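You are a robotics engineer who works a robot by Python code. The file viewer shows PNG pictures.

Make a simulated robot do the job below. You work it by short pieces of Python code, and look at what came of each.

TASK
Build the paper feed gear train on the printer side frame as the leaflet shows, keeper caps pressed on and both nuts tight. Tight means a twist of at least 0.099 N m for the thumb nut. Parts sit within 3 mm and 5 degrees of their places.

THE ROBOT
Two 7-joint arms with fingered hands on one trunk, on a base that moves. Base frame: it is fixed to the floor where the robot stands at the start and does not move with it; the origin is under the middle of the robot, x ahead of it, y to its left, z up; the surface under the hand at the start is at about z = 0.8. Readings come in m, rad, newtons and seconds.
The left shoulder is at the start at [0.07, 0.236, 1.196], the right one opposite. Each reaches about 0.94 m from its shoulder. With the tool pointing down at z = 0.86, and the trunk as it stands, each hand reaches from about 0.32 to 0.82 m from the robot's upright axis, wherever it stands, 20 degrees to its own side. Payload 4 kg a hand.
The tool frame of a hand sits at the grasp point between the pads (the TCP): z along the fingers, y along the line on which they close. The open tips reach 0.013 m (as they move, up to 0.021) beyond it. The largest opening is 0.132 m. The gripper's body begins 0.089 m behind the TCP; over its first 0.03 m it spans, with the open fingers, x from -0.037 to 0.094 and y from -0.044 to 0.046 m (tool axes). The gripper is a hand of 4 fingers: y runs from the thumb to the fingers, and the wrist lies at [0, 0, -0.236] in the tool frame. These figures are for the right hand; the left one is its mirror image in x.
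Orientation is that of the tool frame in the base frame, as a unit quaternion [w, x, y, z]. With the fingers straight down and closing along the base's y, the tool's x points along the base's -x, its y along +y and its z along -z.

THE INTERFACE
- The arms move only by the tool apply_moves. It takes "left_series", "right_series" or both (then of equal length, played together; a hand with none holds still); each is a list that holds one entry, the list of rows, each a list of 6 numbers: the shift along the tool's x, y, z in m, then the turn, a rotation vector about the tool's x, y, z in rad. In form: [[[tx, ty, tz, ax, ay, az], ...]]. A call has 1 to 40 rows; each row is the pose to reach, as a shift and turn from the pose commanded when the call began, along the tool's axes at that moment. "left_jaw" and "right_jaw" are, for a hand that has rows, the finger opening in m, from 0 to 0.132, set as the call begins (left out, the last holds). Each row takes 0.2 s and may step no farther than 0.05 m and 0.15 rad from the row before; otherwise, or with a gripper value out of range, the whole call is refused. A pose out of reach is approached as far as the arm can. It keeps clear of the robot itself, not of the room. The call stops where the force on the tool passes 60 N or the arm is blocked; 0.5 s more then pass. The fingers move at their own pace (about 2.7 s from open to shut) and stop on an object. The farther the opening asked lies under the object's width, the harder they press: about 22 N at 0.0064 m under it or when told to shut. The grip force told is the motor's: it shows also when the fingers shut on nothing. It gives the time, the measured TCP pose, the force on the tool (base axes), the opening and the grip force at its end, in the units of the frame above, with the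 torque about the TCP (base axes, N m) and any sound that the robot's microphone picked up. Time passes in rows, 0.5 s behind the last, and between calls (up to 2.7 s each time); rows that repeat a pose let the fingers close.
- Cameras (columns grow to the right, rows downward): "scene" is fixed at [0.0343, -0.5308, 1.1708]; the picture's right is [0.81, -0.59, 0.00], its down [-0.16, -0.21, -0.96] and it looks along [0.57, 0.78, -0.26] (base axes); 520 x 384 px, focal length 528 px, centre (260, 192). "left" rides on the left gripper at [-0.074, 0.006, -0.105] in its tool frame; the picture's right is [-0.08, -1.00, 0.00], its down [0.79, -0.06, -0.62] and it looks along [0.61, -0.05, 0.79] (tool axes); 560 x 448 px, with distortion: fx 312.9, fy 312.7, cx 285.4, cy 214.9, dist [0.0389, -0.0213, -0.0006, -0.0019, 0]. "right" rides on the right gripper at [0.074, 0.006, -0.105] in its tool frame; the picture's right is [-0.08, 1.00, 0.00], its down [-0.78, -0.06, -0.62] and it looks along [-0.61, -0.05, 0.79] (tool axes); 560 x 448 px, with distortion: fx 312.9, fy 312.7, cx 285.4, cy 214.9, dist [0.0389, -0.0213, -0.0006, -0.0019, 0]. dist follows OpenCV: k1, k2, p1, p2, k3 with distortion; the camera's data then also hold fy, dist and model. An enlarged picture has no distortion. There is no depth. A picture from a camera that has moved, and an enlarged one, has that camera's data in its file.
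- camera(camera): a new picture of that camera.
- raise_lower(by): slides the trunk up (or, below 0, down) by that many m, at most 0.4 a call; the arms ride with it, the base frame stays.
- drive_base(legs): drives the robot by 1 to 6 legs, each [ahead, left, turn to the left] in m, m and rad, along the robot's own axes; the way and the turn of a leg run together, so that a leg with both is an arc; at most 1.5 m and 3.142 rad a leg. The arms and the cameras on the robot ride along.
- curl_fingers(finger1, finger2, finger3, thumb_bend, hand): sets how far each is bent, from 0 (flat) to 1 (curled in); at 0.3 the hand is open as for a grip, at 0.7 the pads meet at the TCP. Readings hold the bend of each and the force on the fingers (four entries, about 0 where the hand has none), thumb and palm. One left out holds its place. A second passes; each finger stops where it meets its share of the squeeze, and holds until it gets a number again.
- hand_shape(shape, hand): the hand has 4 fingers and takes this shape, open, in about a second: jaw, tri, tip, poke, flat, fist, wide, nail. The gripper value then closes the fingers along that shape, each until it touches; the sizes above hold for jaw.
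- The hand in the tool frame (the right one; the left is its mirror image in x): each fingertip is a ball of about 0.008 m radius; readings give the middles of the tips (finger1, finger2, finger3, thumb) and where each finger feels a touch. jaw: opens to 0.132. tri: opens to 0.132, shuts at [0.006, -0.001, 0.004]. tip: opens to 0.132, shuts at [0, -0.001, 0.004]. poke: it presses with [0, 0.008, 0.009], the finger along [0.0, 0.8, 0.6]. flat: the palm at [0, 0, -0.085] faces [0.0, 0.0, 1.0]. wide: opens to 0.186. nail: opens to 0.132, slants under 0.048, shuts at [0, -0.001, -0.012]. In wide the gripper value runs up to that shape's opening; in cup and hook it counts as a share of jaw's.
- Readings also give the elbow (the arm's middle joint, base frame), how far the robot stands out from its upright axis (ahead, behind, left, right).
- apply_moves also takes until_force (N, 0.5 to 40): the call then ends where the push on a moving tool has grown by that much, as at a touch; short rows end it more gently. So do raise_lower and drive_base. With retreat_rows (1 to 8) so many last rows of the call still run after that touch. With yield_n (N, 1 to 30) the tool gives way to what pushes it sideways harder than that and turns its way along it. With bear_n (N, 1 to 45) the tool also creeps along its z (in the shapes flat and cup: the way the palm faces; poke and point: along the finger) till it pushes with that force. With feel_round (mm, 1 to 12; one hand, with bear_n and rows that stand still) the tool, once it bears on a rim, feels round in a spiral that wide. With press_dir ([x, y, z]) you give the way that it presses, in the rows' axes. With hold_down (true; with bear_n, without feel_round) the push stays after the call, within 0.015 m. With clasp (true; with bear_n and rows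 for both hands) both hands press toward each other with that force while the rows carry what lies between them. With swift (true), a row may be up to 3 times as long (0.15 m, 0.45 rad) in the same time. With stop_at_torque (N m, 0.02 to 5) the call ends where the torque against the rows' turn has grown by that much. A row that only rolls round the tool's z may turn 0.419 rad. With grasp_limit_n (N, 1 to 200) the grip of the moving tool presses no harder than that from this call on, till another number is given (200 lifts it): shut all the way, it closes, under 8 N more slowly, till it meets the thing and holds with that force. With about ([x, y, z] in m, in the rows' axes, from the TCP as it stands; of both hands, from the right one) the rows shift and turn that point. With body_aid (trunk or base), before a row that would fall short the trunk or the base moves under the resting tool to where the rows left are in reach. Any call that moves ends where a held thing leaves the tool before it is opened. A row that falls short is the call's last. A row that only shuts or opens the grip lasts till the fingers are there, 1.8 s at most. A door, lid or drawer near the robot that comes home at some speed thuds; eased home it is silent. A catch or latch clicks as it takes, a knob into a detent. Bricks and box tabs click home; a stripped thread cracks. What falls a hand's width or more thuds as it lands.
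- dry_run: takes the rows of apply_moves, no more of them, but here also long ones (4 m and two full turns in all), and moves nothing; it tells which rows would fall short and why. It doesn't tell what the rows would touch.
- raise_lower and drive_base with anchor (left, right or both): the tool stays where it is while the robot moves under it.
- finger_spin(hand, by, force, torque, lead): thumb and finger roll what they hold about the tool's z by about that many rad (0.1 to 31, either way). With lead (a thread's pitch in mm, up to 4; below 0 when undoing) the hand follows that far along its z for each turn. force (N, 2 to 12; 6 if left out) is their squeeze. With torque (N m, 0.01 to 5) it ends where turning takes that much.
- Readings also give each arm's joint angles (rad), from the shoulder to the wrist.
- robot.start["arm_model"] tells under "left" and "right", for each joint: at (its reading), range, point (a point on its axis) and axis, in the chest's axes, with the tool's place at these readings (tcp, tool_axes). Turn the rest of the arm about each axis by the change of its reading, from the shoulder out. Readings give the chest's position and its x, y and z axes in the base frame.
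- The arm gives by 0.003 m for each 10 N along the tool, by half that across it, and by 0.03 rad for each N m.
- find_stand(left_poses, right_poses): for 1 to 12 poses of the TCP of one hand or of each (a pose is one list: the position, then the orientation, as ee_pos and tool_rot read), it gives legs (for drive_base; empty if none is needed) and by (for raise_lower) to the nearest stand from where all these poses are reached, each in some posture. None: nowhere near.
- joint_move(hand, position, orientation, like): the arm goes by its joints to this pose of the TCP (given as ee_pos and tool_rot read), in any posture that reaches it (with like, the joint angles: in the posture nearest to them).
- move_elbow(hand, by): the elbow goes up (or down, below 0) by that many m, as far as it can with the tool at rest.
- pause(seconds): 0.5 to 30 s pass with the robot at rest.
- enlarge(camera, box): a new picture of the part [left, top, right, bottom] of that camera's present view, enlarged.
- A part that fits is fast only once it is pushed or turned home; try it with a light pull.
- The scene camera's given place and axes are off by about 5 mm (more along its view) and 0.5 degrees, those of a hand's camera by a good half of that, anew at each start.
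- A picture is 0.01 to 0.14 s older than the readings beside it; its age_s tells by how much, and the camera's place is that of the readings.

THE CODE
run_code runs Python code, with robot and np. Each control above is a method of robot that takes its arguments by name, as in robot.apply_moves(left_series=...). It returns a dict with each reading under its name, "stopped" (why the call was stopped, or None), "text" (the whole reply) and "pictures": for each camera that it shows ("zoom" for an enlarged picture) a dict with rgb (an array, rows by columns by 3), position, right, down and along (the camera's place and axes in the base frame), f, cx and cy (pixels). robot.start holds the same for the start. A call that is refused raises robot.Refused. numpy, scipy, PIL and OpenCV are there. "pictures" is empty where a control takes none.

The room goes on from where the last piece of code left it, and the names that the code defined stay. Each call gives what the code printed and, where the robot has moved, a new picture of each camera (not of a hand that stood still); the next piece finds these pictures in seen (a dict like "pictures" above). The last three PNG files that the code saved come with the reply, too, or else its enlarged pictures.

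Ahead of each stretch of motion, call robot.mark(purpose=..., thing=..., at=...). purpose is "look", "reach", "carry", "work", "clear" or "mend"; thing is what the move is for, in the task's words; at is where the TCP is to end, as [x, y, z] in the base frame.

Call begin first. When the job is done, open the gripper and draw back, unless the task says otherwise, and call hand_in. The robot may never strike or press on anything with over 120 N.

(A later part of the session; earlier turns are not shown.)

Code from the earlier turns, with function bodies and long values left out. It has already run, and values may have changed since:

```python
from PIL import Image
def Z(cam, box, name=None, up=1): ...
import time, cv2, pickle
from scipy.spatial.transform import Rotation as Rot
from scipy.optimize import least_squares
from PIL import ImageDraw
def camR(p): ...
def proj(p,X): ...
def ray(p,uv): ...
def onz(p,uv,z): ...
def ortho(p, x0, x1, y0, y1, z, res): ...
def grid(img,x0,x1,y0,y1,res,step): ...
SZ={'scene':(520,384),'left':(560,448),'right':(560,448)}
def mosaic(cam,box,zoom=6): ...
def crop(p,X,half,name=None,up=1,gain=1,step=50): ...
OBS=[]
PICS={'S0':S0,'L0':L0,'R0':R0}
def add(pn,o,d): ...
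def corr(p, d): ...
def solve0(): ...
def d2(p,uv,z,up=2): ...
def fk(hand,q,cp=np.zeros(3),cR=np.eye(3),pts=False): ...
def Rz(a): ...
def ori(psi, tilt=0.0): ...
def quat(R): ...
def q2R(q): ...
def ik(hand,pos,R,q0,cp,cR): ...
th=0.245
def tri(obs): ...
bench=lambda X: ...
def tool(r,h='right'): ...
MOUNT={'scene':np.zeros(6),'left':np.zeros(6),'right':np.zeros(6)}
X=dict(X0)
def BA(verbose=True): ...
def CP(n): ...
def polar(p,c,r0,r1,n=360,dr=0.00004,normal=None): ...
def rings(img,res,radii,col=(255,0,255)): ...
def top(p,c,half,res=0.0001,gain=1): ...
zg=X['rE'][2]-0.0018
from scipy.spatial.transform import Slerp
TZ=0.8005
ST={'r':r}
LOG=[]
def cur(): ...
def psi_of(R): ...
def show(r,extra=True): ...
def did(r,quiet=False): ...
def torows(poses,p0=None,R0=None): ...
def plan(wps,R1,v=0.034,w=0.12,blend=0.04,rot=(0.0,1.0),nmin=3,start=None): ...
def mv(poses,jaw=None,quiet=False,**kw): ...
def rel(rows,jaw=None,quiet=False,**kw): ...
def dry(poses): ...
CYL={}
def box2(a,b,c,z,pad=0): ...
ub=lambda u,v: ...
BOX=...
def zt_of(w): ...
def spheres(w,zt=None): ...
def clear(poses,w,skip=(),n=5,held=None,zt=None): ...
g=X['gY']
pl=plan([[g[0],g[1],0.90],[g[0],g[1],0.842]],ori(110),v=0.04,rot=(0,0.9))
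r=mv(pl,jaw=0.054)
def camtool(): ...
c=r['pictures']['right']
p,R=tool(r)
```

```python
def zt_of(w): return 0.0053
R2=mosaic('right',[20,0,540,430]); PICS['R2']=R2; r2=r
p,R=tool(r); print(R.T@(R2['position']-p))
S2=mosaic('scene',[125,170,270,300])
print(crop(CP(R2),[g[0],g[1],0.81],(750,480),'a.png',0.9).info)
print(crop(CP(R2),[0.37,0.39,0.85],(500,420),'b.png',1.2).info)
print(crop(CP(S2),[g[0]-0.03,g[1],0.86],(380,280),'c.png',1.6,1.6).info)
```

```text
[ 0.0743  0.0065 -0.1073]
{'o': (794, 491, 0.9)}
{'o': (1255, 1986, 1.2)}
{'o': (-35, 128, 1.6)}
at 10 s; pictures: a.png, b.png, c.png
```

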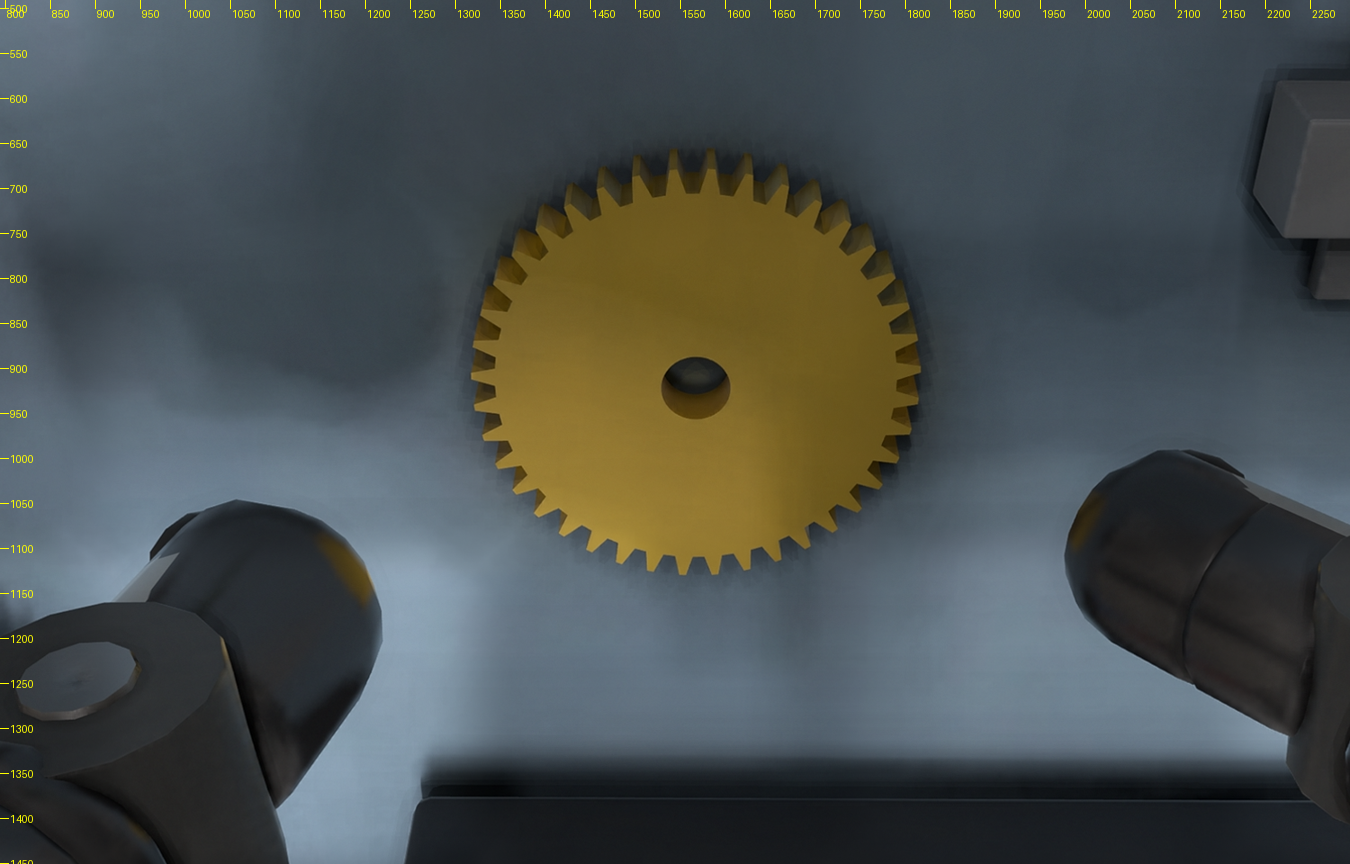

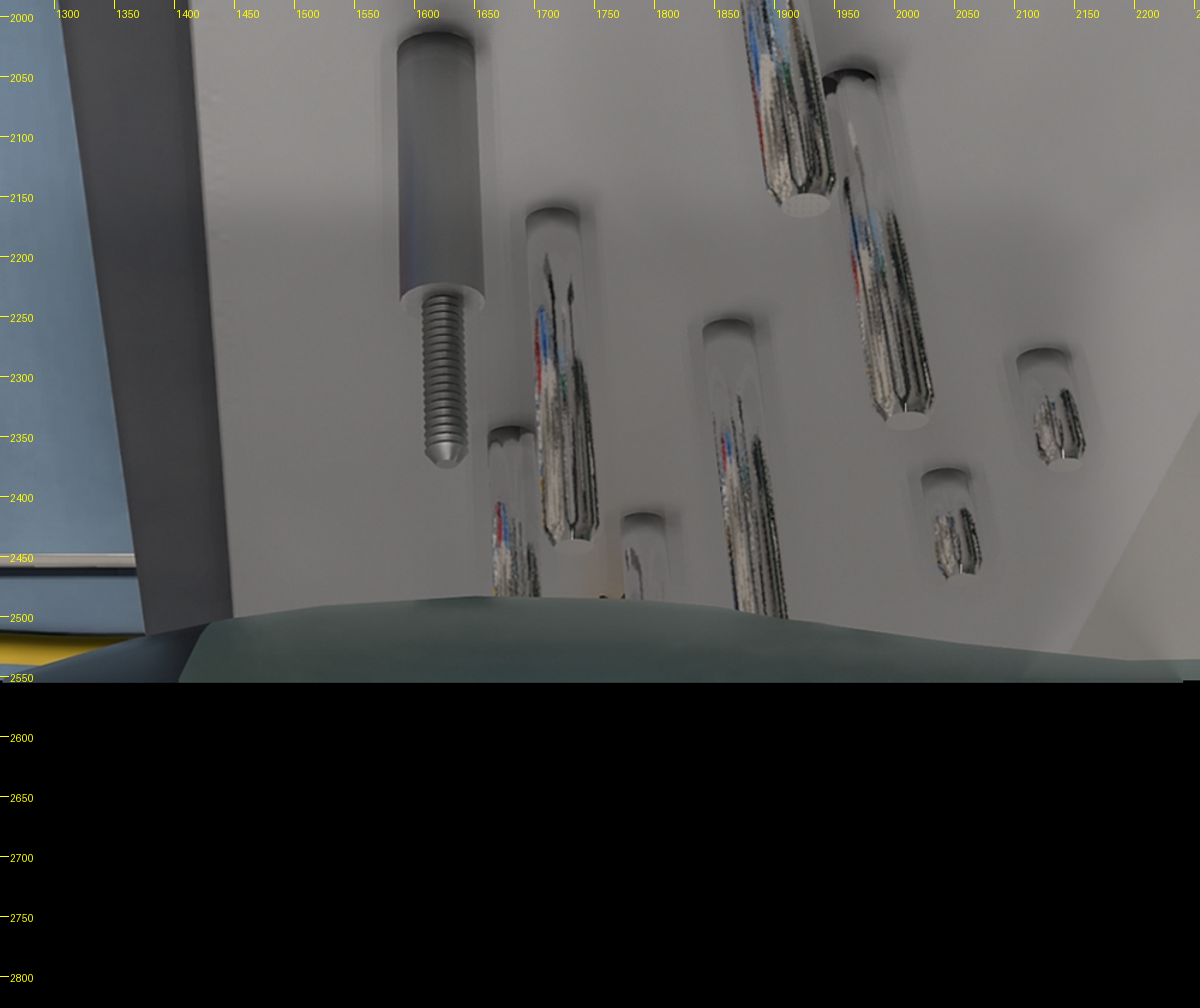

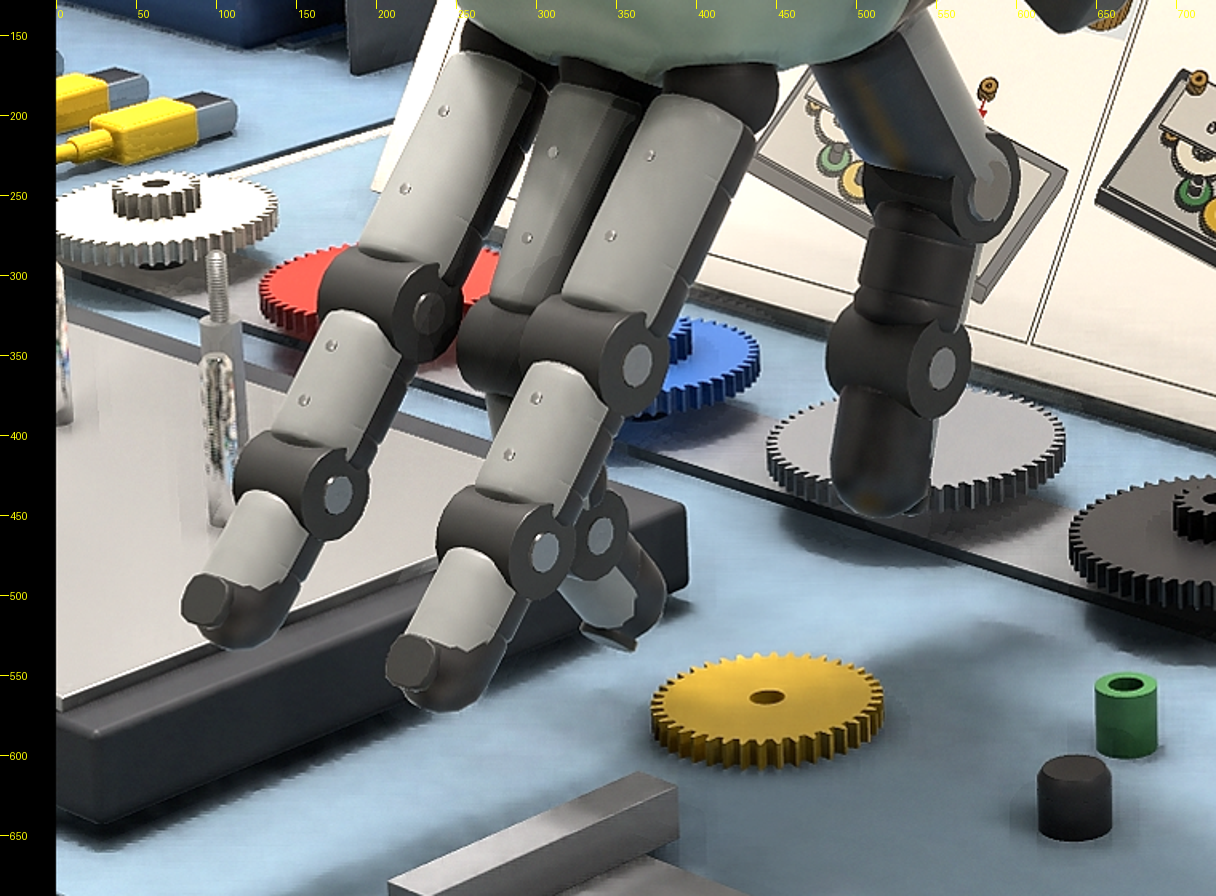

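```python
def findcirc(p,c,radii,search=0.002,res=0.00005,arc=None):
    radii=[radii] if np.isscalar(radii) else radii
    half=max(radii)+search+0.0006
    img=top(p,c,half,res).astype(np.float32); n=img.shape[0]
    dist=np.linalg.norm(np.array(c)-p['position']); sg=max(1.0,0.8*dist/p['f']/res)
    img=cv2.GaussianBlur(np.sqrt(img+4),(0,0),sg)
    gx=cv2.Sobel(img,cv2.CV_32F,1,0); gy=cv2.Sobel(img,cv2.CV_32F,0,1)
    m=int(search/res); sc=np.zeros((2*m+1,2*m+1),np.float32); o=(n-1)/2
    yy,xx=np.mgrid[-m:m+1,-m:m+1].astype(np.float32)
    for r in radii:
        for a in (np.linspace(0,2*np.pi,72,endpoint=False) if arc is None else np.radians(np.linspace(*arc,48))):
            nx,ny=-np.sin(a),-np.cos(a)     # a: direction in the base frame
            gn=np.sqrt(np.linalg.norm(gx*nx+gy*ny,axis=2)).astype(np.float32)
            sc+=cv2.remap(gn,xx+np.float32(o+nx*r/res),yy+np.float32(o+ny*r/res),cv2.INTER_LINEAR)
    j,i=np.unravel_index(sc.argmax(),sc.shape); di=dj=0
    if 0<i<2*m and 0<j<2*m:
        di=0.5*(sc[j,i-1]-sc[j,i+1])/(sc[j,i-1]-2*sc[j,i]+sc[j,i+1]); dj=0.5*(sc[j-1,i]-sc[j+1,i])/(sc[j-1,i]-2*sc[j,i]+sc[j+1,i])
    return np.array([c[0]-(j+dj-m)*res,c[1]-(i+di-m)*res,c[2]]),sc.max()/np.median(sc)
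def sheet(p,items,name,size=200,gain=1.5,cols=6):
    ims=[]
    for lab,c,radii in items:
        radii=[radii] if np.isscalar(radii) else radii
        half=max(radii)*1.5+0.001; res=2*half/size
        t=top(p,c,half,res); t=np.clip(t*min(4,200/max(20,np.percentile(t,97))),0,255).astype(np.uint8)
        im=Image.fromarray(rings(t,res,radii)); ImageDraw.Draw(im).text((2,2),lab,fill=(255,255,0)); ims.append(np.array(im))
    cols=min(cols,len(ims))
    while len(ims)%cols: ims.append(ims[0]*0)
    Image.fromarray(np.vstack([np.hstack(ims[i:i+cols]) for i in range(0,len(ims),cols)])).save(name)
RAD={k:0.0032 for k in['gY','gO','gW','gB','gK']}
RAD.update({k:[0.0032,0.0055] for k in['sG','sW1','sW2','sW3','sY']}); RAD.update({k:0.0054 for k in['c1','c2','c3']}); RAD.update({k:0.0022 for k in['n1','n2']})
RAD.update({'p'+k:0.002 for k in 'GYWBKROE'}); RAD.update({k:0.0019 for k in['rG','rE','rR','rN','r1','r2']}); RAD.update(p1=0.001,p2=0.001,h1=.0027,h2=.0027); RAD.update({'h'+k:0.0036 for k in 'WBKRO'})
def auto(pn,keys,search=0.002,name='a.png'):
    p=CP(pn); it=[]
    OBS[:]=[o for o in OBS if not(o[0]==pn and o[1] in keys)]
    for k in keys:
        c,q=findcirc(p,X[k],RAD[k],search); OBS.append((pn,k,*proj(p,c))); it.append(('%s %.1f,%.1f q%.1f'%(k,*((c-X[k])[:2]*1000),q),c,RAD[k]))
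    if name: sheet(p,it,name)
R2['sig']=1.5
auto('R2',['gY','sG','gK'],0.004)
add('R2',(1255,1986,1.2),dict(pE=(805,205),pO=(905,420),pR=(573,546),p2=(447,464),pY=(1064,464),s2=(442,298)))
add('R2',(794,491,0.9),dict(tB=(1309,121),tA=(1289,237)))
BA()
for k in ['gY','sG','gK','tA','tB','fFR','pY','bY','kA']: print(k,X[k])
```

```text
L0 rms 0.62 [] [ 0.  -0.  -0.1 -0.1  0.   0.1]
R0 rms 0.37 [] [ 0.   0.5 -0.5 -0.5 -0.5  2.5]
R1 rms 0.43 [] [-0.  -0.7  0.5  0.2  0.2 -0.6]
R2 rms 0.75 [] [-0.1  0.1  0.   0.1  0.3 -1.1]
S0 rms 0.43 [] [0. 0. 0. 0. 0. 0.]
{'scene': array([-1.9,  0.5, -1.4, -3.6, -2.2,  2.1]), 'left': array([ 0.9, -1. , -3. , -2.1,  1.1,  3.5]), 'right': array([-2.4, -2.1,  0.1, -4.3,  0.5,  0.9])}
gY [0.4445 0.218  0.8057]
sG [0.491  0.1708 0.8128]
gK [0.5417 0.2148 0.8228]
tA [0.4021 0.1875 0.8134]
tB [0.4048 0.1783 0.8134]
fFR [0.4446 0.2831 0.8249]
pY [0.31   0.3989 0.8365]
bY [0.3099 0.399  0.825 ]
kA [ 0.6195 -0.0166  0.8033]
at 10 s; pictures: a.png
```

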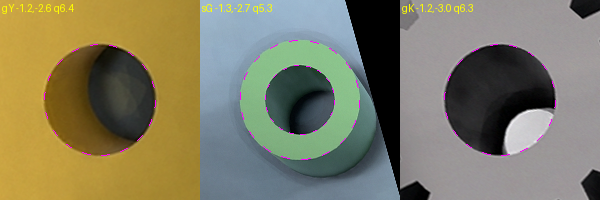

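```python
NOMC=(np.array([0.0741,0.0059,-0.1063]),Rot.from_matrix(np.array([[-0.0778,0.997,0],[-0.7846,-0.0613,-0.617],[-0.6151,-0.0479,0.787]]).T).as_matrix())
def cam_in_tool():
    t,R=NOMC; d=MOUNT['right']; return t+R@d[:3],R@Rot.from_rotvec(d[3:]).as_matrix()
def tool_from_cam(C):
    t,R=cam_in_tool(); Rt=camR(C)@R.T; return C['position']-Rt@t,Rt
def intool(p):
    t,R=cam_in_tool(); q=dict(p); q['position']=t; q['right'],q['down'],q['along']=R.T; return q
def cone(p,o,pts):
    d=ray(p,np.array(o[:2])+np.array(pts)/o[2]); a=np.linalg.lstsq(d,np.ones(len(d)),rcond=None)[0]; n=np.linalg.norm(a)
    return a/n,np.arccos(1/n)
Ct=intool(R2); tips=np.array(r2['right_fingertips'])
for pts,tp in [([(1180,450),(1150,453),(1110,474),(1082,505),(1065,555),(1070,590),(1085,617),(1112,642)],tips[1]),([(237,500),(290,510),(330,531),(365,570),(382,615),(381,655)],tips[3])]:
    a,h=cone(Ct,(794,491,0.9),pts); L=(tp-Ct['position'])@a
    print('seen',Ct['position']+a*L,'read',tp,'radius',L*np.sin(h))
pt,Rt=tool_from_cam(CP('R2')); print(pt,Rt[:,2],psi_of(Rt),'reading',cur()[0],cur()[1][:,2])
# scene check of the tips
C=CP(S2); im=crop(C,[g[0]-0.03,g[1],0.835],(300,150),None,2.2,1.6); l,t,up=im.info['o']; d=ImageDraw.Draw(im)
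for tp in tips:
    Pw=pt+Rt@tp; u,v=proj(C,Pw); rr=0.008*C['f']/((Pw-C['position'])@C['along'])
    d.ellipse([(u-rr-l)*up,(v-rr-t)*up,(u+rr-l)*up,(v+rr-t)*up],outline=(255,0,255))
im.save('a.png')
```

```text
seen [0.0001 0.0352 0.0063] read [0.     0.0352 0.0062] radius 0.008205801845269091
seen [ 0.0002 -0.038   0.0034] read [ 0.0002 -0.0367  0.0039] radius 0.010648804162761977
[0.4421 0.2188 0.8427] [-0.0036 -0.0012 -1.    ] 110.16095519552391 reading [0.4424 0.2189 0.8416] [-0.0039 -0.0021 -1.    ]
at 10 s; pictures: a.png
```

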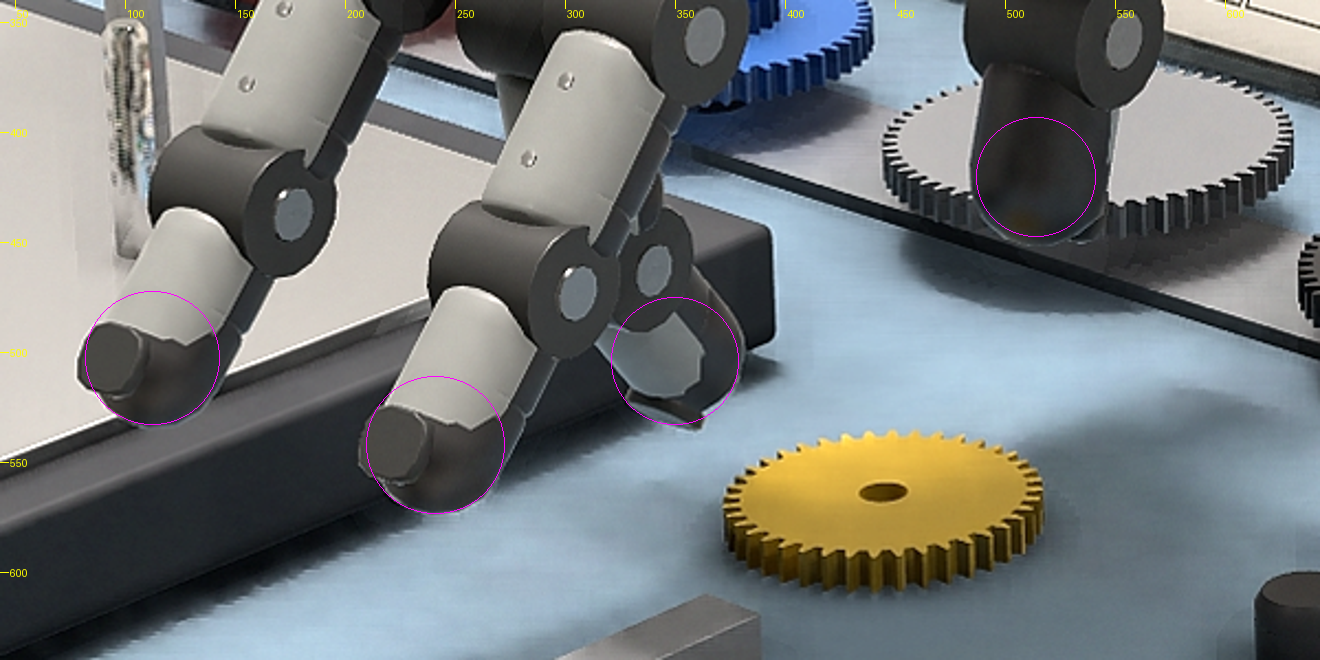

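```python
g=X['gY']
robot.mark(purpose='reach',thing='yellow gear',at=[float(g[0]),float(g[1]),0.81])
r=did(robot.hand_shape(shape='nail',hand='right')); print(r['right_fingertips'])
pl=plan([[g[0],g[1],0.838]],ori(110),nmin=9)
r=mv(pl,jaw=0.048); print(r['right_fingertips'],r['right_bend'])
S3=mosaic('scene',[125,200,240,300])
print(crop(CP(S3),[g[0]-0.03,g[1],0.84],(300,190),'a.png',2.2,1.6).info)
z=Z('right',[130,80,450,336],'b.png',2)
```

```text
t=10.4 stop: None | pos [0.4427 0.2187 0.842 ] psi 110.2 z-axis [-0.004 -0.002 -1.   ] | F [0.3, -0.1, -0.1] T [0.01, 0.02, 0.02] | open 0.1226 grip 0.1 ff [0.0, 0.0, 0.0, 0.0, 0.0, 0.0] | tips [-0.0005  0.0728  0.0055] [-0.0003 -0.0715  0.0049]
[[0.0229, 0.1011, -0.0107], [-0.0005, 0.0728, 0.0055], [-0.0235, 0.1008, -0.011], [-0.0003, -0.0715, 0.0049]]
t=14.6 stop: None | pos [0.4454 0.2176 0.8377] psi 109.7 z-axis [ 0.002  0.006 -1.   ] | F [-1.0, -0.4, -0.5] T [0.0, -0.01, 0.04] | open 0.0487 grip 0.0 ff [0.0, 0.0, 0.0, 0.0, 0.1, 0.1] | tips [ 0.0002  0.0321 -0.0102] [-0.0007 -0.0329 -0.0133]
    ["right joints allow a turn about the tool's z of: [3.142, -2.967]"]
[[0.0231, 0.1027, -0.0123], [0.0002, 0.0321, -0.0102], [-0.023, 0.1, -0.0103], [-0.0007, -0.0329, -0.0133]] [0.01, 0.59, 0.02, 0.42]
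{'o': (47, 105, 2.2)}
at 15 s; pictures: scene, right, a.png, b.png
```

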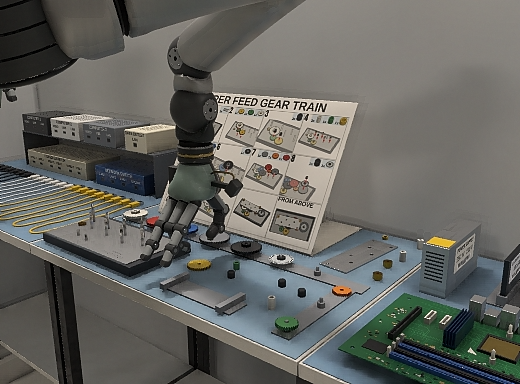

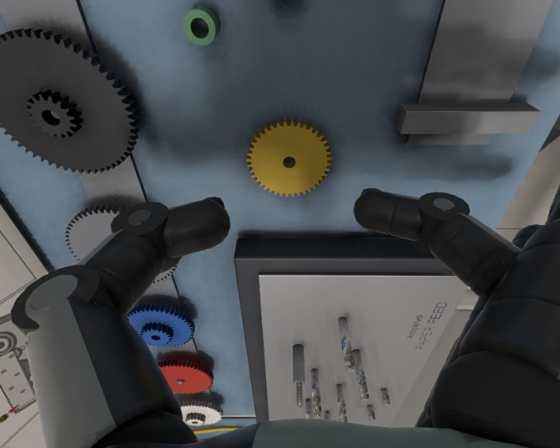

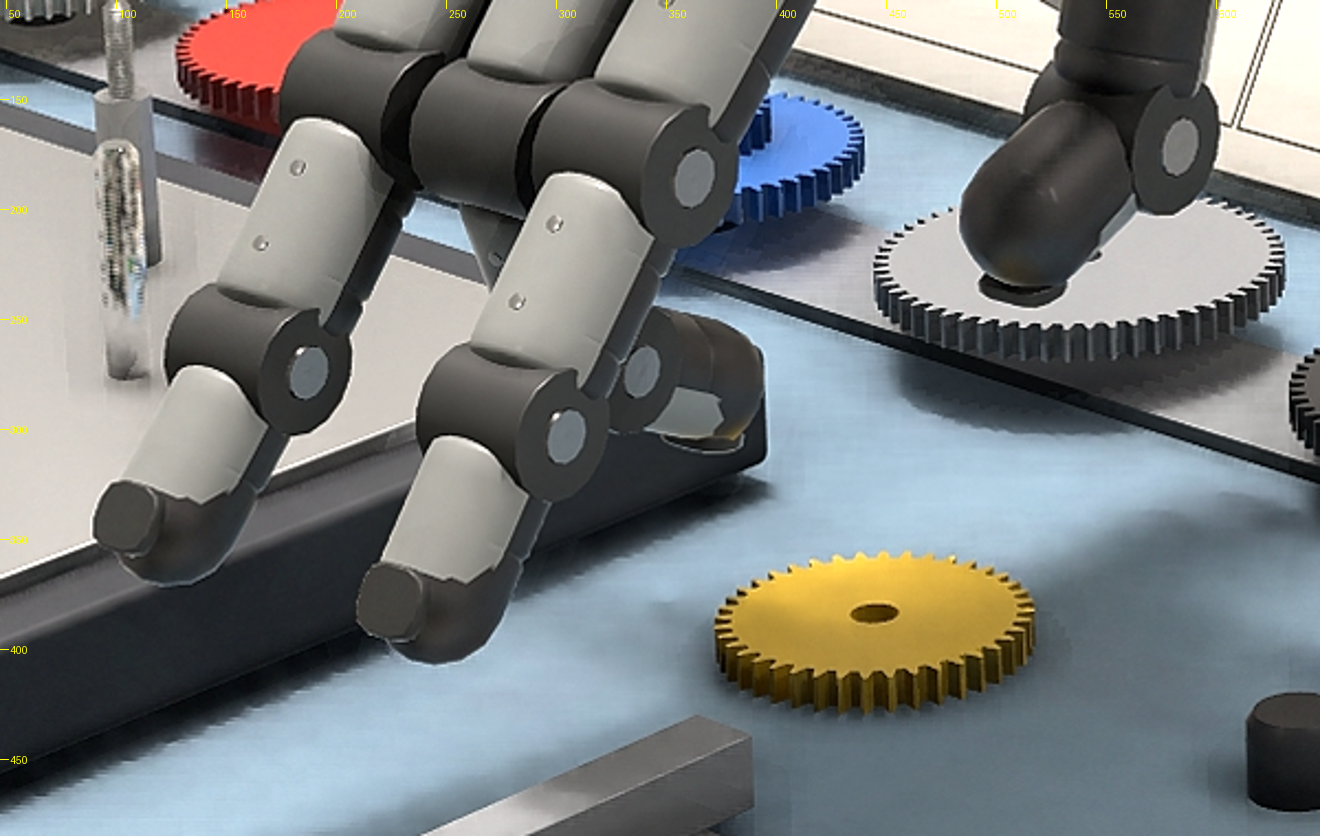

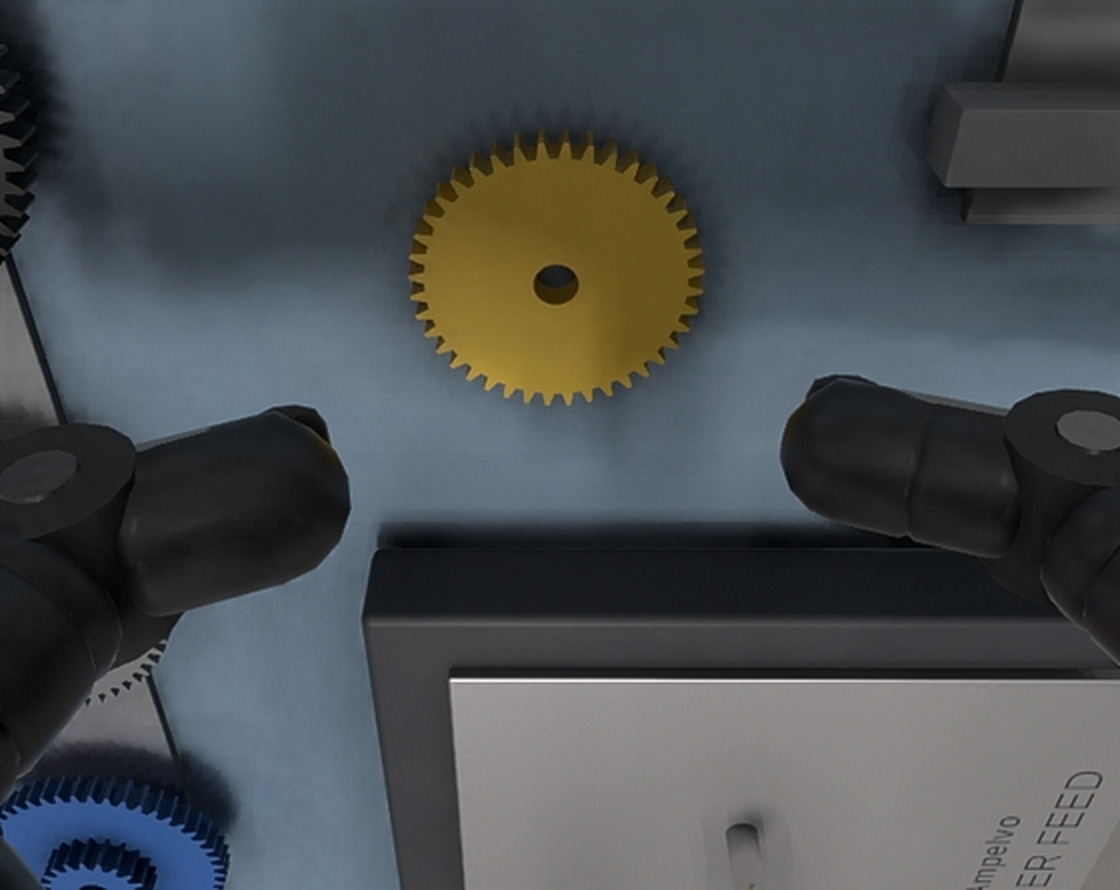

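```python
def spheres(w,zt=None):
    S=[]; y=w/2+0.008
    F=[np.array([0,y,.0062,.008]),np.array([0,y+.014,-.011,.0105]),np.array([0,0.5*y+.036,-.038,.011]),np.array([0,.03,-.088,.013])]
    Th=[np.array([0,-y-.0015,.004,.0096]),np.array([0,-y-.006,-.018,.0125]),np.array([0,-0.6*y-.028,-.046,.013]),np.array([0,-.03,-.088,.014])]
    for nm,ch in(('finger',F),('thumb',Th)):
        for a,b in zip(ch[:-1],ch[1:]): S+=[(nm,a+(b-a)*t) for t in (0,.33,.66)]
    for x in(.0235,-.0235):
        a,b=np.array([x,.101,-.0105,.008]),np.array([x,.03,-.088,.013]); S+=[('spare',a+(b-a)*t+[0,0,0,.002*(t>.1)]) for t in np.linspace(0,1,9)]
    S+=[('palm',np.array([0,0,-.122,.05])),('cam',np.array([.078,.006,-.108,.023])),('wrist',np.array([0,0,-.18,.042])),('wrist',np.array([0,0,-.236,.055]))]
    return [s[0] for s in S],np.array([s[1] for s in S])
for k in 'GYWBKROE': CYL['pin'+k][:2]=X['p'+k][:2]
print(clear([(np.array([g[0],g[1],TZ+0.014]),ori(108))],0.052,skip=['yellow']))
robot.mark(purpose='reach',thing='yellow gear',at=[float(g[0]),float(g[1]),0.815])
r=did(robot.hand_shape(shape='tip',hand='right'))
r=mv(plan([[g[0],g[1],0.826]],ori(109),nmin=9),jaw=0.052)
R3=mosaic('right',[170,90,410,260]); PICS['R3']=R3
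Ct=intool(R3); p,R=cur(); gl=R.T@(g-p)
c,q=findcirc(CP(R3),g,0.0032,0.003); uv=proj(CP(R3),c); pt,Rt=tool_from_cam(CP(R3))
print('gear in tool (camera)',Rt.T@(c-pt),'by reading',gl, 'tool by cam',pt,Rt[:,2])
```

```text
bar1 4.1(spare@0), black 22.0(thumb@0), framebase 23.3(spare@0), grey 34.1(thumb@0), frame 36.3(spare@0)
t=15.5 stop: None | pos [0.4455 0.2176 0.8377] psi 109.7 z-axis [ 0.002  0.006 -1.   ] | F [-1.1, -0.3, 0.5] T [-0.01, -0.01, -0.01] | open 0.1313 grip 0.1 ff [0.0, 0.0, 0.0, 0.1, 0.0, 0.0] | tips [0.0005 0.0728 0.0067] [-0.0006 -0.0733  0.0041]
t=19.6 stop: None | pos [0.4434 0.219  0.8279] psi 109.2 z-axis [ 0.004 -0.001 -1.   ] | F [0.2, 0.2, 0.0] T [-0.02, 0.01, 0.02] | open 0.0529 grip 0.0 ff [0.1, 0.0, 0.0, 0.1, 0.0, 0.0] | tips [0.     0.0338 0.0047] [-0.0003 -0.0356  0.0033]
    ["right joints allow a turn about the tool's z of: [2.967, -2.967]"]
gear in tool (camera) [ 0.0026 -0.0012  0.0206] by reading [ 0.0012 -0.0007  0.0222] tool by cam [0.4423 0.2189 0.8263] [ 0.0039 -0.0007 -1.    ]
at 20 s; pictures: scene, right, 211_zoom.png, 212_zoom.png, 213_zoom.png
```

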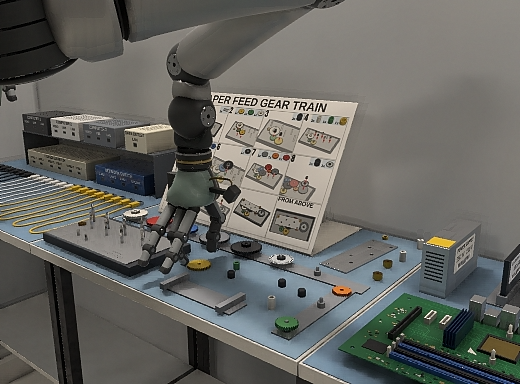

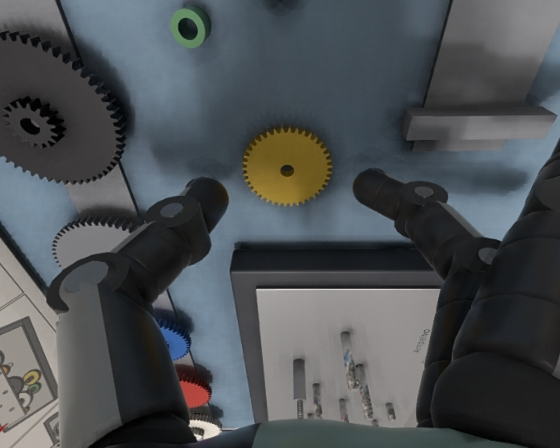

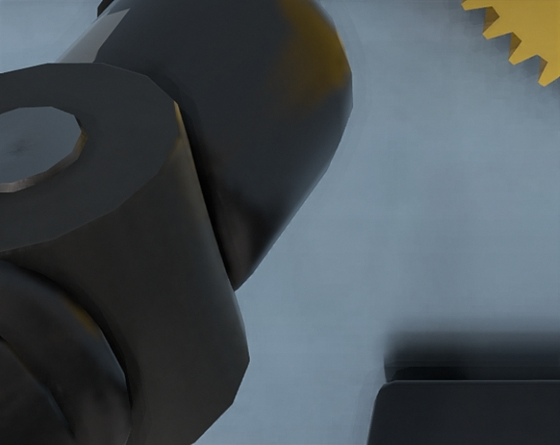

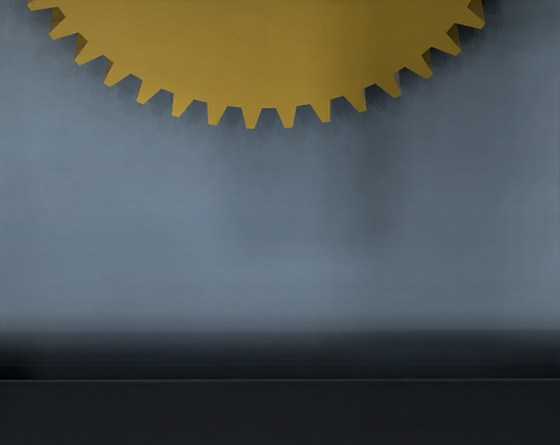

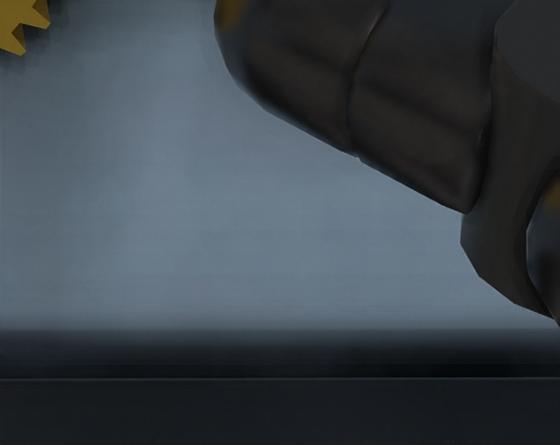

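```python
def livecam(cam='right'):
    c=robot.camera(camera=cam)['pictures'][cam]; c=dict(c); c['cam']=cam; return c
def tile(C,Pw,half=0.006):
    # sharp picture round a world point, for the corrected live camera C
    d=(np.array(Pw)-C['position'])@C['along']; u,v=proj(C,Pw); W,H=SZ[C['cam']]; h=half*C['f']/d
    if d<0.02 or not(4<u<W-4 and 4<v<H-4): return None
    m=mosaic(C['cam'],[u-h,v-h,u+h,v+h]); 
    for k in('position','right','down','along'): m[k]=C[k]
    return m
def setpose(m,C):
    m=dict(m)
    for k in('position','right','down','along'): m[k]=C[k]
    return m
def priorcam():
    c=livecam(); C=corr(c,MOUNT['right']); p,R=cur(); t,Rc=cam_in_tool()
    C['position']=(C['position']+p+R@t)/2
    Rm=Rot.from_matrix([camR(C),R@Rc]).mean().as_matrix(); C['right'],C['down'],C['along']=Rm.T
    return C
def pnp(C,pts,uvs,fs,sig=0.00012):
    pts=np.array(pts); uvs=np.array(uvs)
    def f(d):
        q=corr(C,d); c=(pts-q['position'])@camR(q)
        e=(c[:,:2]/c[:,2:]-uvs)*c[:,2:]
        return np.r_[e.ravel()/sig,d[:3]/0.0006,d[3:]/0.0015]
    s=least_squares(f,np.zeros(6),x_scale=0.001,loss='soft_l1',f_scale=2)
    return corr(C,s.x),s.x,(s.fun[:-6]*sig*1000).reshape(-1,2)
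def locate(keys,name='a.png',search=0.0025,extra=()):
    C=priorcam(); pts=[];uvs=[];T=[];ks=[]
    for k in keys:
        m=tile(C,X[k],np.max(RAD[k])+search+0.001)
        if m is None: print('out of view',k); continue
        c,q=findcirc(m,X[k],RAD[k],search); cc=(c-C['position'])@camR(C)
        pts.append(X[k]); uvs.append(cc[:2]/cc[2]); T.append((m,c,q)); ks.append(k)
    C2,d,e=pnp(C,pts,uvs,None)
    ims=[]
    for k,(m,c,q),ee in zip(ks,T,e):
        radii=np.atleast_1d(RAD[k]); half=max(radii)*1.5+0.001; res=2*half/150
        t=top(m,c,half,res); t=np.clip(t*min(4,200/max(20,np.percentile(t,97))),0,255).astype(np.uint8)
        im=Image.fromarray(rings(t,res,radii)); ImageDraw.Draw(im).text((2,2),'%s %.2f %.2f q%.1f'%(k,*ee,q),fill=(255,0,0)); ims.append(np.array(im))
    Image.fromarray(np.hstack(ims)).save(name)
    pt,Rt=tool_from_cam(C2); ST['C']=C2; ST['loc']=(pt,Rt); ST['locobs']=(C,ks,pts,uvs)
    print('located',pt,'z-axis',Rt[:,2],'psi %.2f'%psi_of(Rt),'shift',(d*1000).round(1),'max res %.2f'%abs(e).max())
    return pt,Rt
pt,Rt=locate(['gY','sG','gK'])
gl=Rt.T@(g-pt); print('gear in tool',gl)
```

```text
located [0.4428 0.2191 0.8281] z-axis [ 0.0043 -0.0002 -1.    ] psi 109.22 shift [ 0.1  0.7 -0.7 -0.5 -0.5  0.1] max res 0.05
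gear in tool [ 0.0015 -0.0012  0.0224]
at 20 s; pictures: a.png
```

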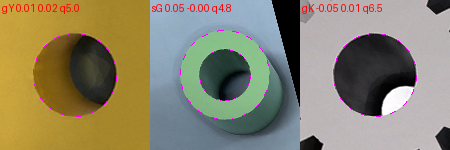

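```python
robot.mark(purpose='reach',thing='yellow gear',at=[float(g[0]),float(g[1]),0.814])
dx,dy=gl[0],gl[1]+0.0002
rows=[[dx*min(1,(i+1)/2),dy*min(1,(i+1)/2),z,0,0,0] for i,z in enumerate([.004,.008,.011,.0125,.0135,.0145,.0155,.0165,.0175])]
r=rel(rows,until_force=2.0)
print(r['right_fingertips'])
pt,Rt=locate(['gY','sG','gK']); print('gear in tool',Rt.T@(g-pt),'table at tool z',pt[2]-TZ)
S3=mosaic('scene',[150,225,236,289]); crop(CP(S3),[g[0]-0.01,g[1],0.815],(220,130),'b.png',2.5,1.6)
```

```text
t=21.2 stop: stopped in row 5 (right hand): the force on the tool changed by as much as was asked; the commanded pose now lies on the row's line, as far along as the tool got | pos [0.4443 0.2182 0.8158] psi 109.2 z-axis [ 0.003 -0.002 -1.   ] | F [0.8, -1.0, 3.1] T [-0.06, 0.1, 0.05] | open 0.052 grip 0.0 ff [0.0, 2.9, 0.0, 0.0, 0.1, 0.1] | tips [0.     0.0338 0.0047] [-0.0003 -0.0356  0.0033]
    ['right_touch: [-, [-0.0006, 0.0337, 0.0159], -, -]', "right joints allow a turn about the tool's z of: [3.142, -2.967]", "stopped in row 5 (right hand): the force on the tool changed by as much as was asked; the commanded pose now lies on the row's line, as far along as the tool got"]
[[0.0228, 0.1006, -0.0101], [0.0, 0.0338, 0.0047], [-0.0232, 0.1038, -0.0117], [-0.0003, -0.0356, 0.0033]]
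located [0.4454 0.2174 0.8154] z-axis [ 0.0039 -0.0023 -1.    ] psi 109.21 shift [-0.7 -0.1 -0.6  0.  -0.8  0.3] max res 0.02
gear in tool [-0.0009  0.0007  0.0097] table at tool z 0.014865463933266376
at 21 s; pictures: scene, right, a.png, b.png
```

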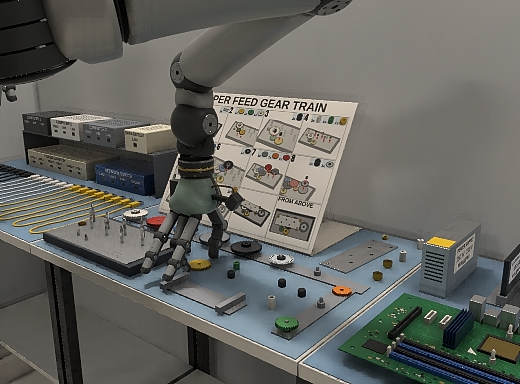

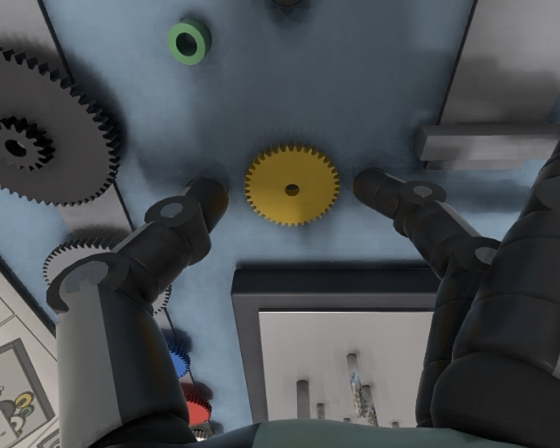

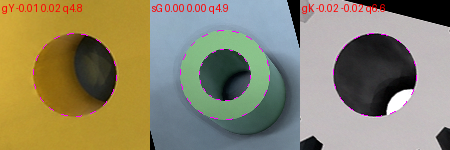

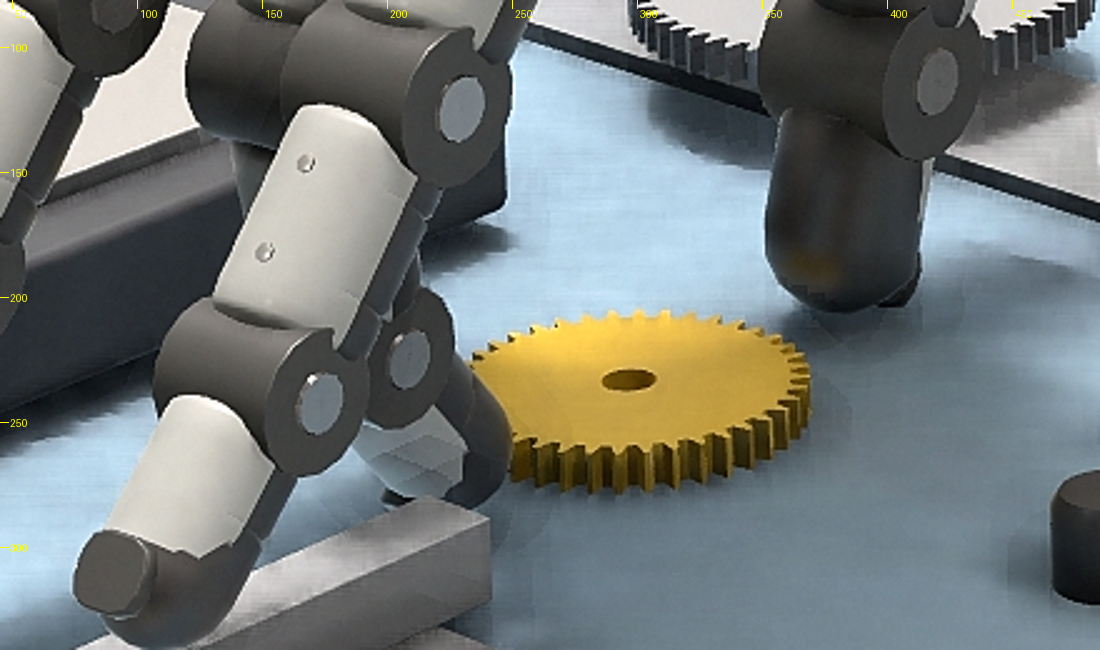

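```python
a=-0.021; piv=np.array([0,0.034,0.015]); rows=[]
for f in [0.35,0.75,1,1,1,1,1]:
    Rr=Rot.from_rotvec([a*f,0,0]).as_matrix(); t=piv-Rr@piv+np.array([-0.0005*f,0,0]); rows.append([*t,a*f,0,0])
r=rel(rows,jaw=0.0,grasp_limit_n=6)
z=Z('right',[200,120,390,250],'a.png',1.6)
S3=mosaic('scene',[150,225,236,289]); crop(CP(S3),[g[0]-0.01,g[1],0.815],(220,130),'b.png',2,1.6)
```

```text
t=23.1 stop: None | pos [0.4427 0.2182 0.8164] psi 109.2 z-axis [-0.015 -0.014 -1.   ] | F [-1.0, -0.6, 5.5] T [0.04, -0.07, 0.02] | open 0.0275 grip 6.2 ff [0.0, 5.3, 0.1, 0.0, 4.2, 0.1] | tips [-0.0003  0.0178  0.0039] [ 0.     -0.024   0.0032]
    ['right_mean force: [0.49, -0.03, 3.94]', 'right_touch: [-, [-0.0015, 0.0169, 0.0116], -, [0.0002, -0.0223, 0.0115]]', "right joints allow a turn about the tool's z of: [3.142, -2.967]"]
at 23 s; pictures: scene, right, a.png, b.png
```

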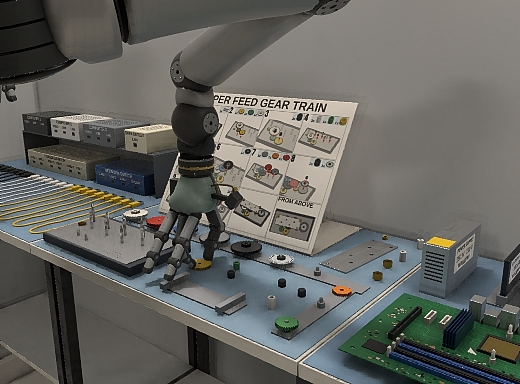

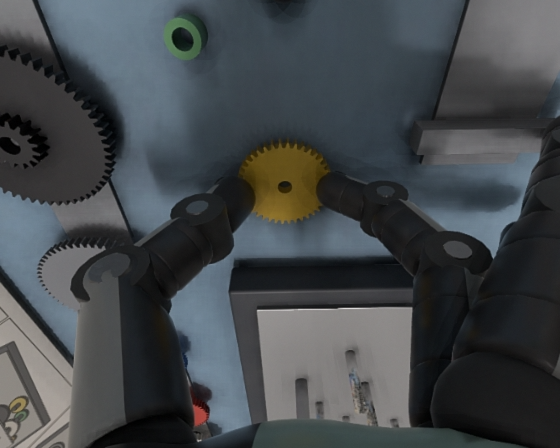

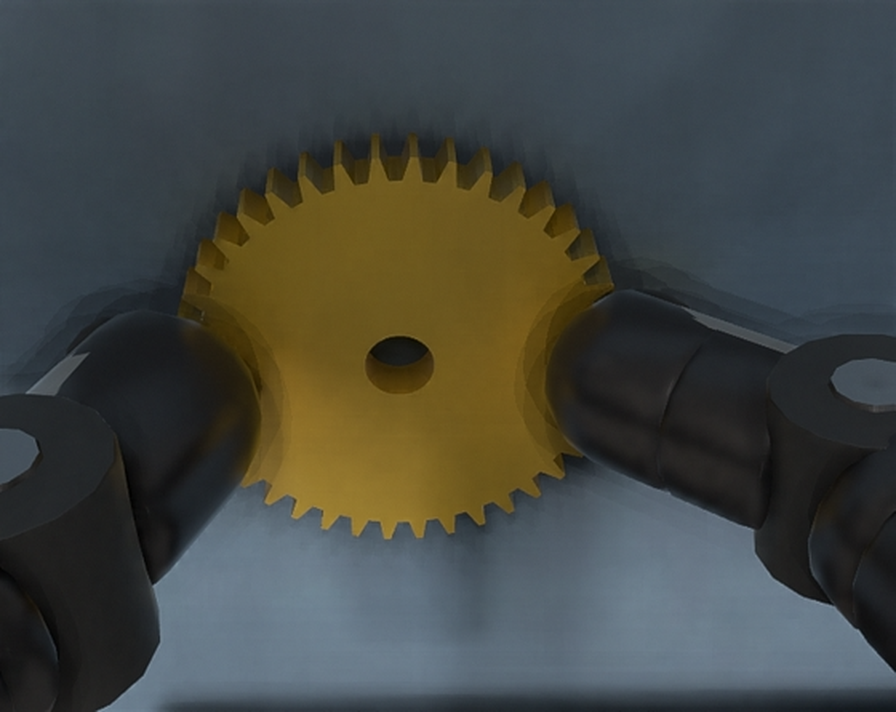

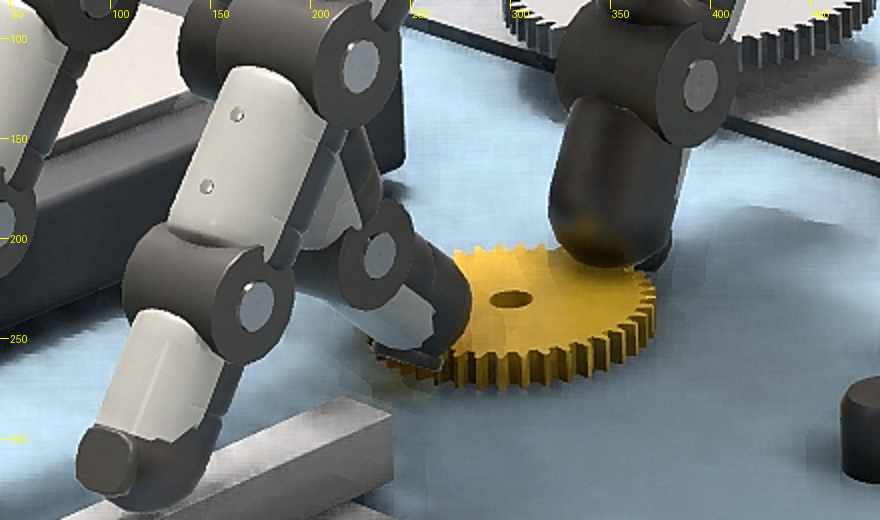

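```python
robot.mark(purpose='mend',thing='yellow gear',at=[float(g[0]),float(g[1]),0.834])
p,R=cur()
r=mv(plan([[g[0],g[1],0.835]],ori(115),nmin=5,rot=(0.3,1)),jaw=0.06)
r=did(robot.hand_shape(shape='nail',hand='right'))
def roll(R,a): return R@Rot.from_rotvec([a,0,0]).as_matrix()
r=mv(plan([[g[0],g[1],0.824]],roll(ori(115),-0.04),nmin=9),jaw=0.048); print(r['right_fingertips'])
pt,Rt=locate(['sG','gK','gY'])
C=ST['C']; m=tile(C,g,0.01); c,q=findcirc(m,g,0.0032,0.004); print('gear now',c,c-g)
S3=mosaic('scene',[125,200,240,300])
print(crop(CP(S3),[g[0]-0.03,g[1],0.83],(300,190),'b.png',2.2,1.6).info)
R4=mosaic('right',[90,100,520,300]); R4=setpose(R4,C); Rn=R4; rn=r; Sn=S3
print(crop(R4,[g[0],g[1],0.82],(1150,400),'c.png',0.6,1.7,100).info)
```

```text
t=24.6 stop: None | pos [0.4471 0.2193 0.8321] psi 114.7 z-axis [-0.003 -0.001 -1.   ] | F [-0.4, 0.2, -1.0] T [0.02, 0.03, -0.02] | open 0.0597 grip 0.1 ff [0.0, 0.0, 0.0, 0.1, 0.0, 0.0] | tips [0.0002 0.0381 0.0055] [-0.0004 -0.0397  0.003 ]
    ["right joints allow a turn about the tool's z of: [3.142, -2.793]"]
t=25.5 stop: None | pos [0.4478 0.2188 0.8337] psi 114.7 z-axis [-0.003 -0.001 -1.   ] | F [-0.5, 0.5, 0.3] T [0.04, 0.01, 0.02] | open 0.1318 grip 0.0 ff [0.0, 0.1, 0.0, 0.0, 0.0, 0.0] | tips [0.0002 0.0729 0.0047] [ 0.0004 -0.0725  0.0042]
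t=27.8 stop: None | pos [0.4439 0.2154 0.8215] psi 115.2 z-axis [-0.036 -0.015 -0.999] | F [0.4, 0.0, -0.1] T [0.0, -0.01, 0.0] | open 0.0488 grip 0.0 ff [0.0, 0.1, 0.0, 0.0, 0.0, 0.0] | tips [ 0.0009  0.0313 -0.0119] [-0.0004 -0.0362 -0.0098]
    ["right joints allow a turn about the tool's z of: [3.142, -2.793]"]
[[0.0234, 0.1, -0.0098], [0.0009, 0.0313, -0.0119], [-0.023, 0.102, -0.0118], [-0.0004, -0.0362, -0.0098]]
located [0.4428 0.2164 0.8237] z-axis [-0.0355 -0.0155 -0.9992] psi 115.30 shift [ 0.6  1.4 -1.5 -0.1  0.8 -1.1] max res 1.49
gear now [0.446  0.2186 0.8057] [0.0015 0.0006 0.    ]
{'o': (48, 139, 2.2)}
{'o': (11, 186, 0.6)}
at 28 s; pictures: scene, right, a.png, b.png, c.png
```

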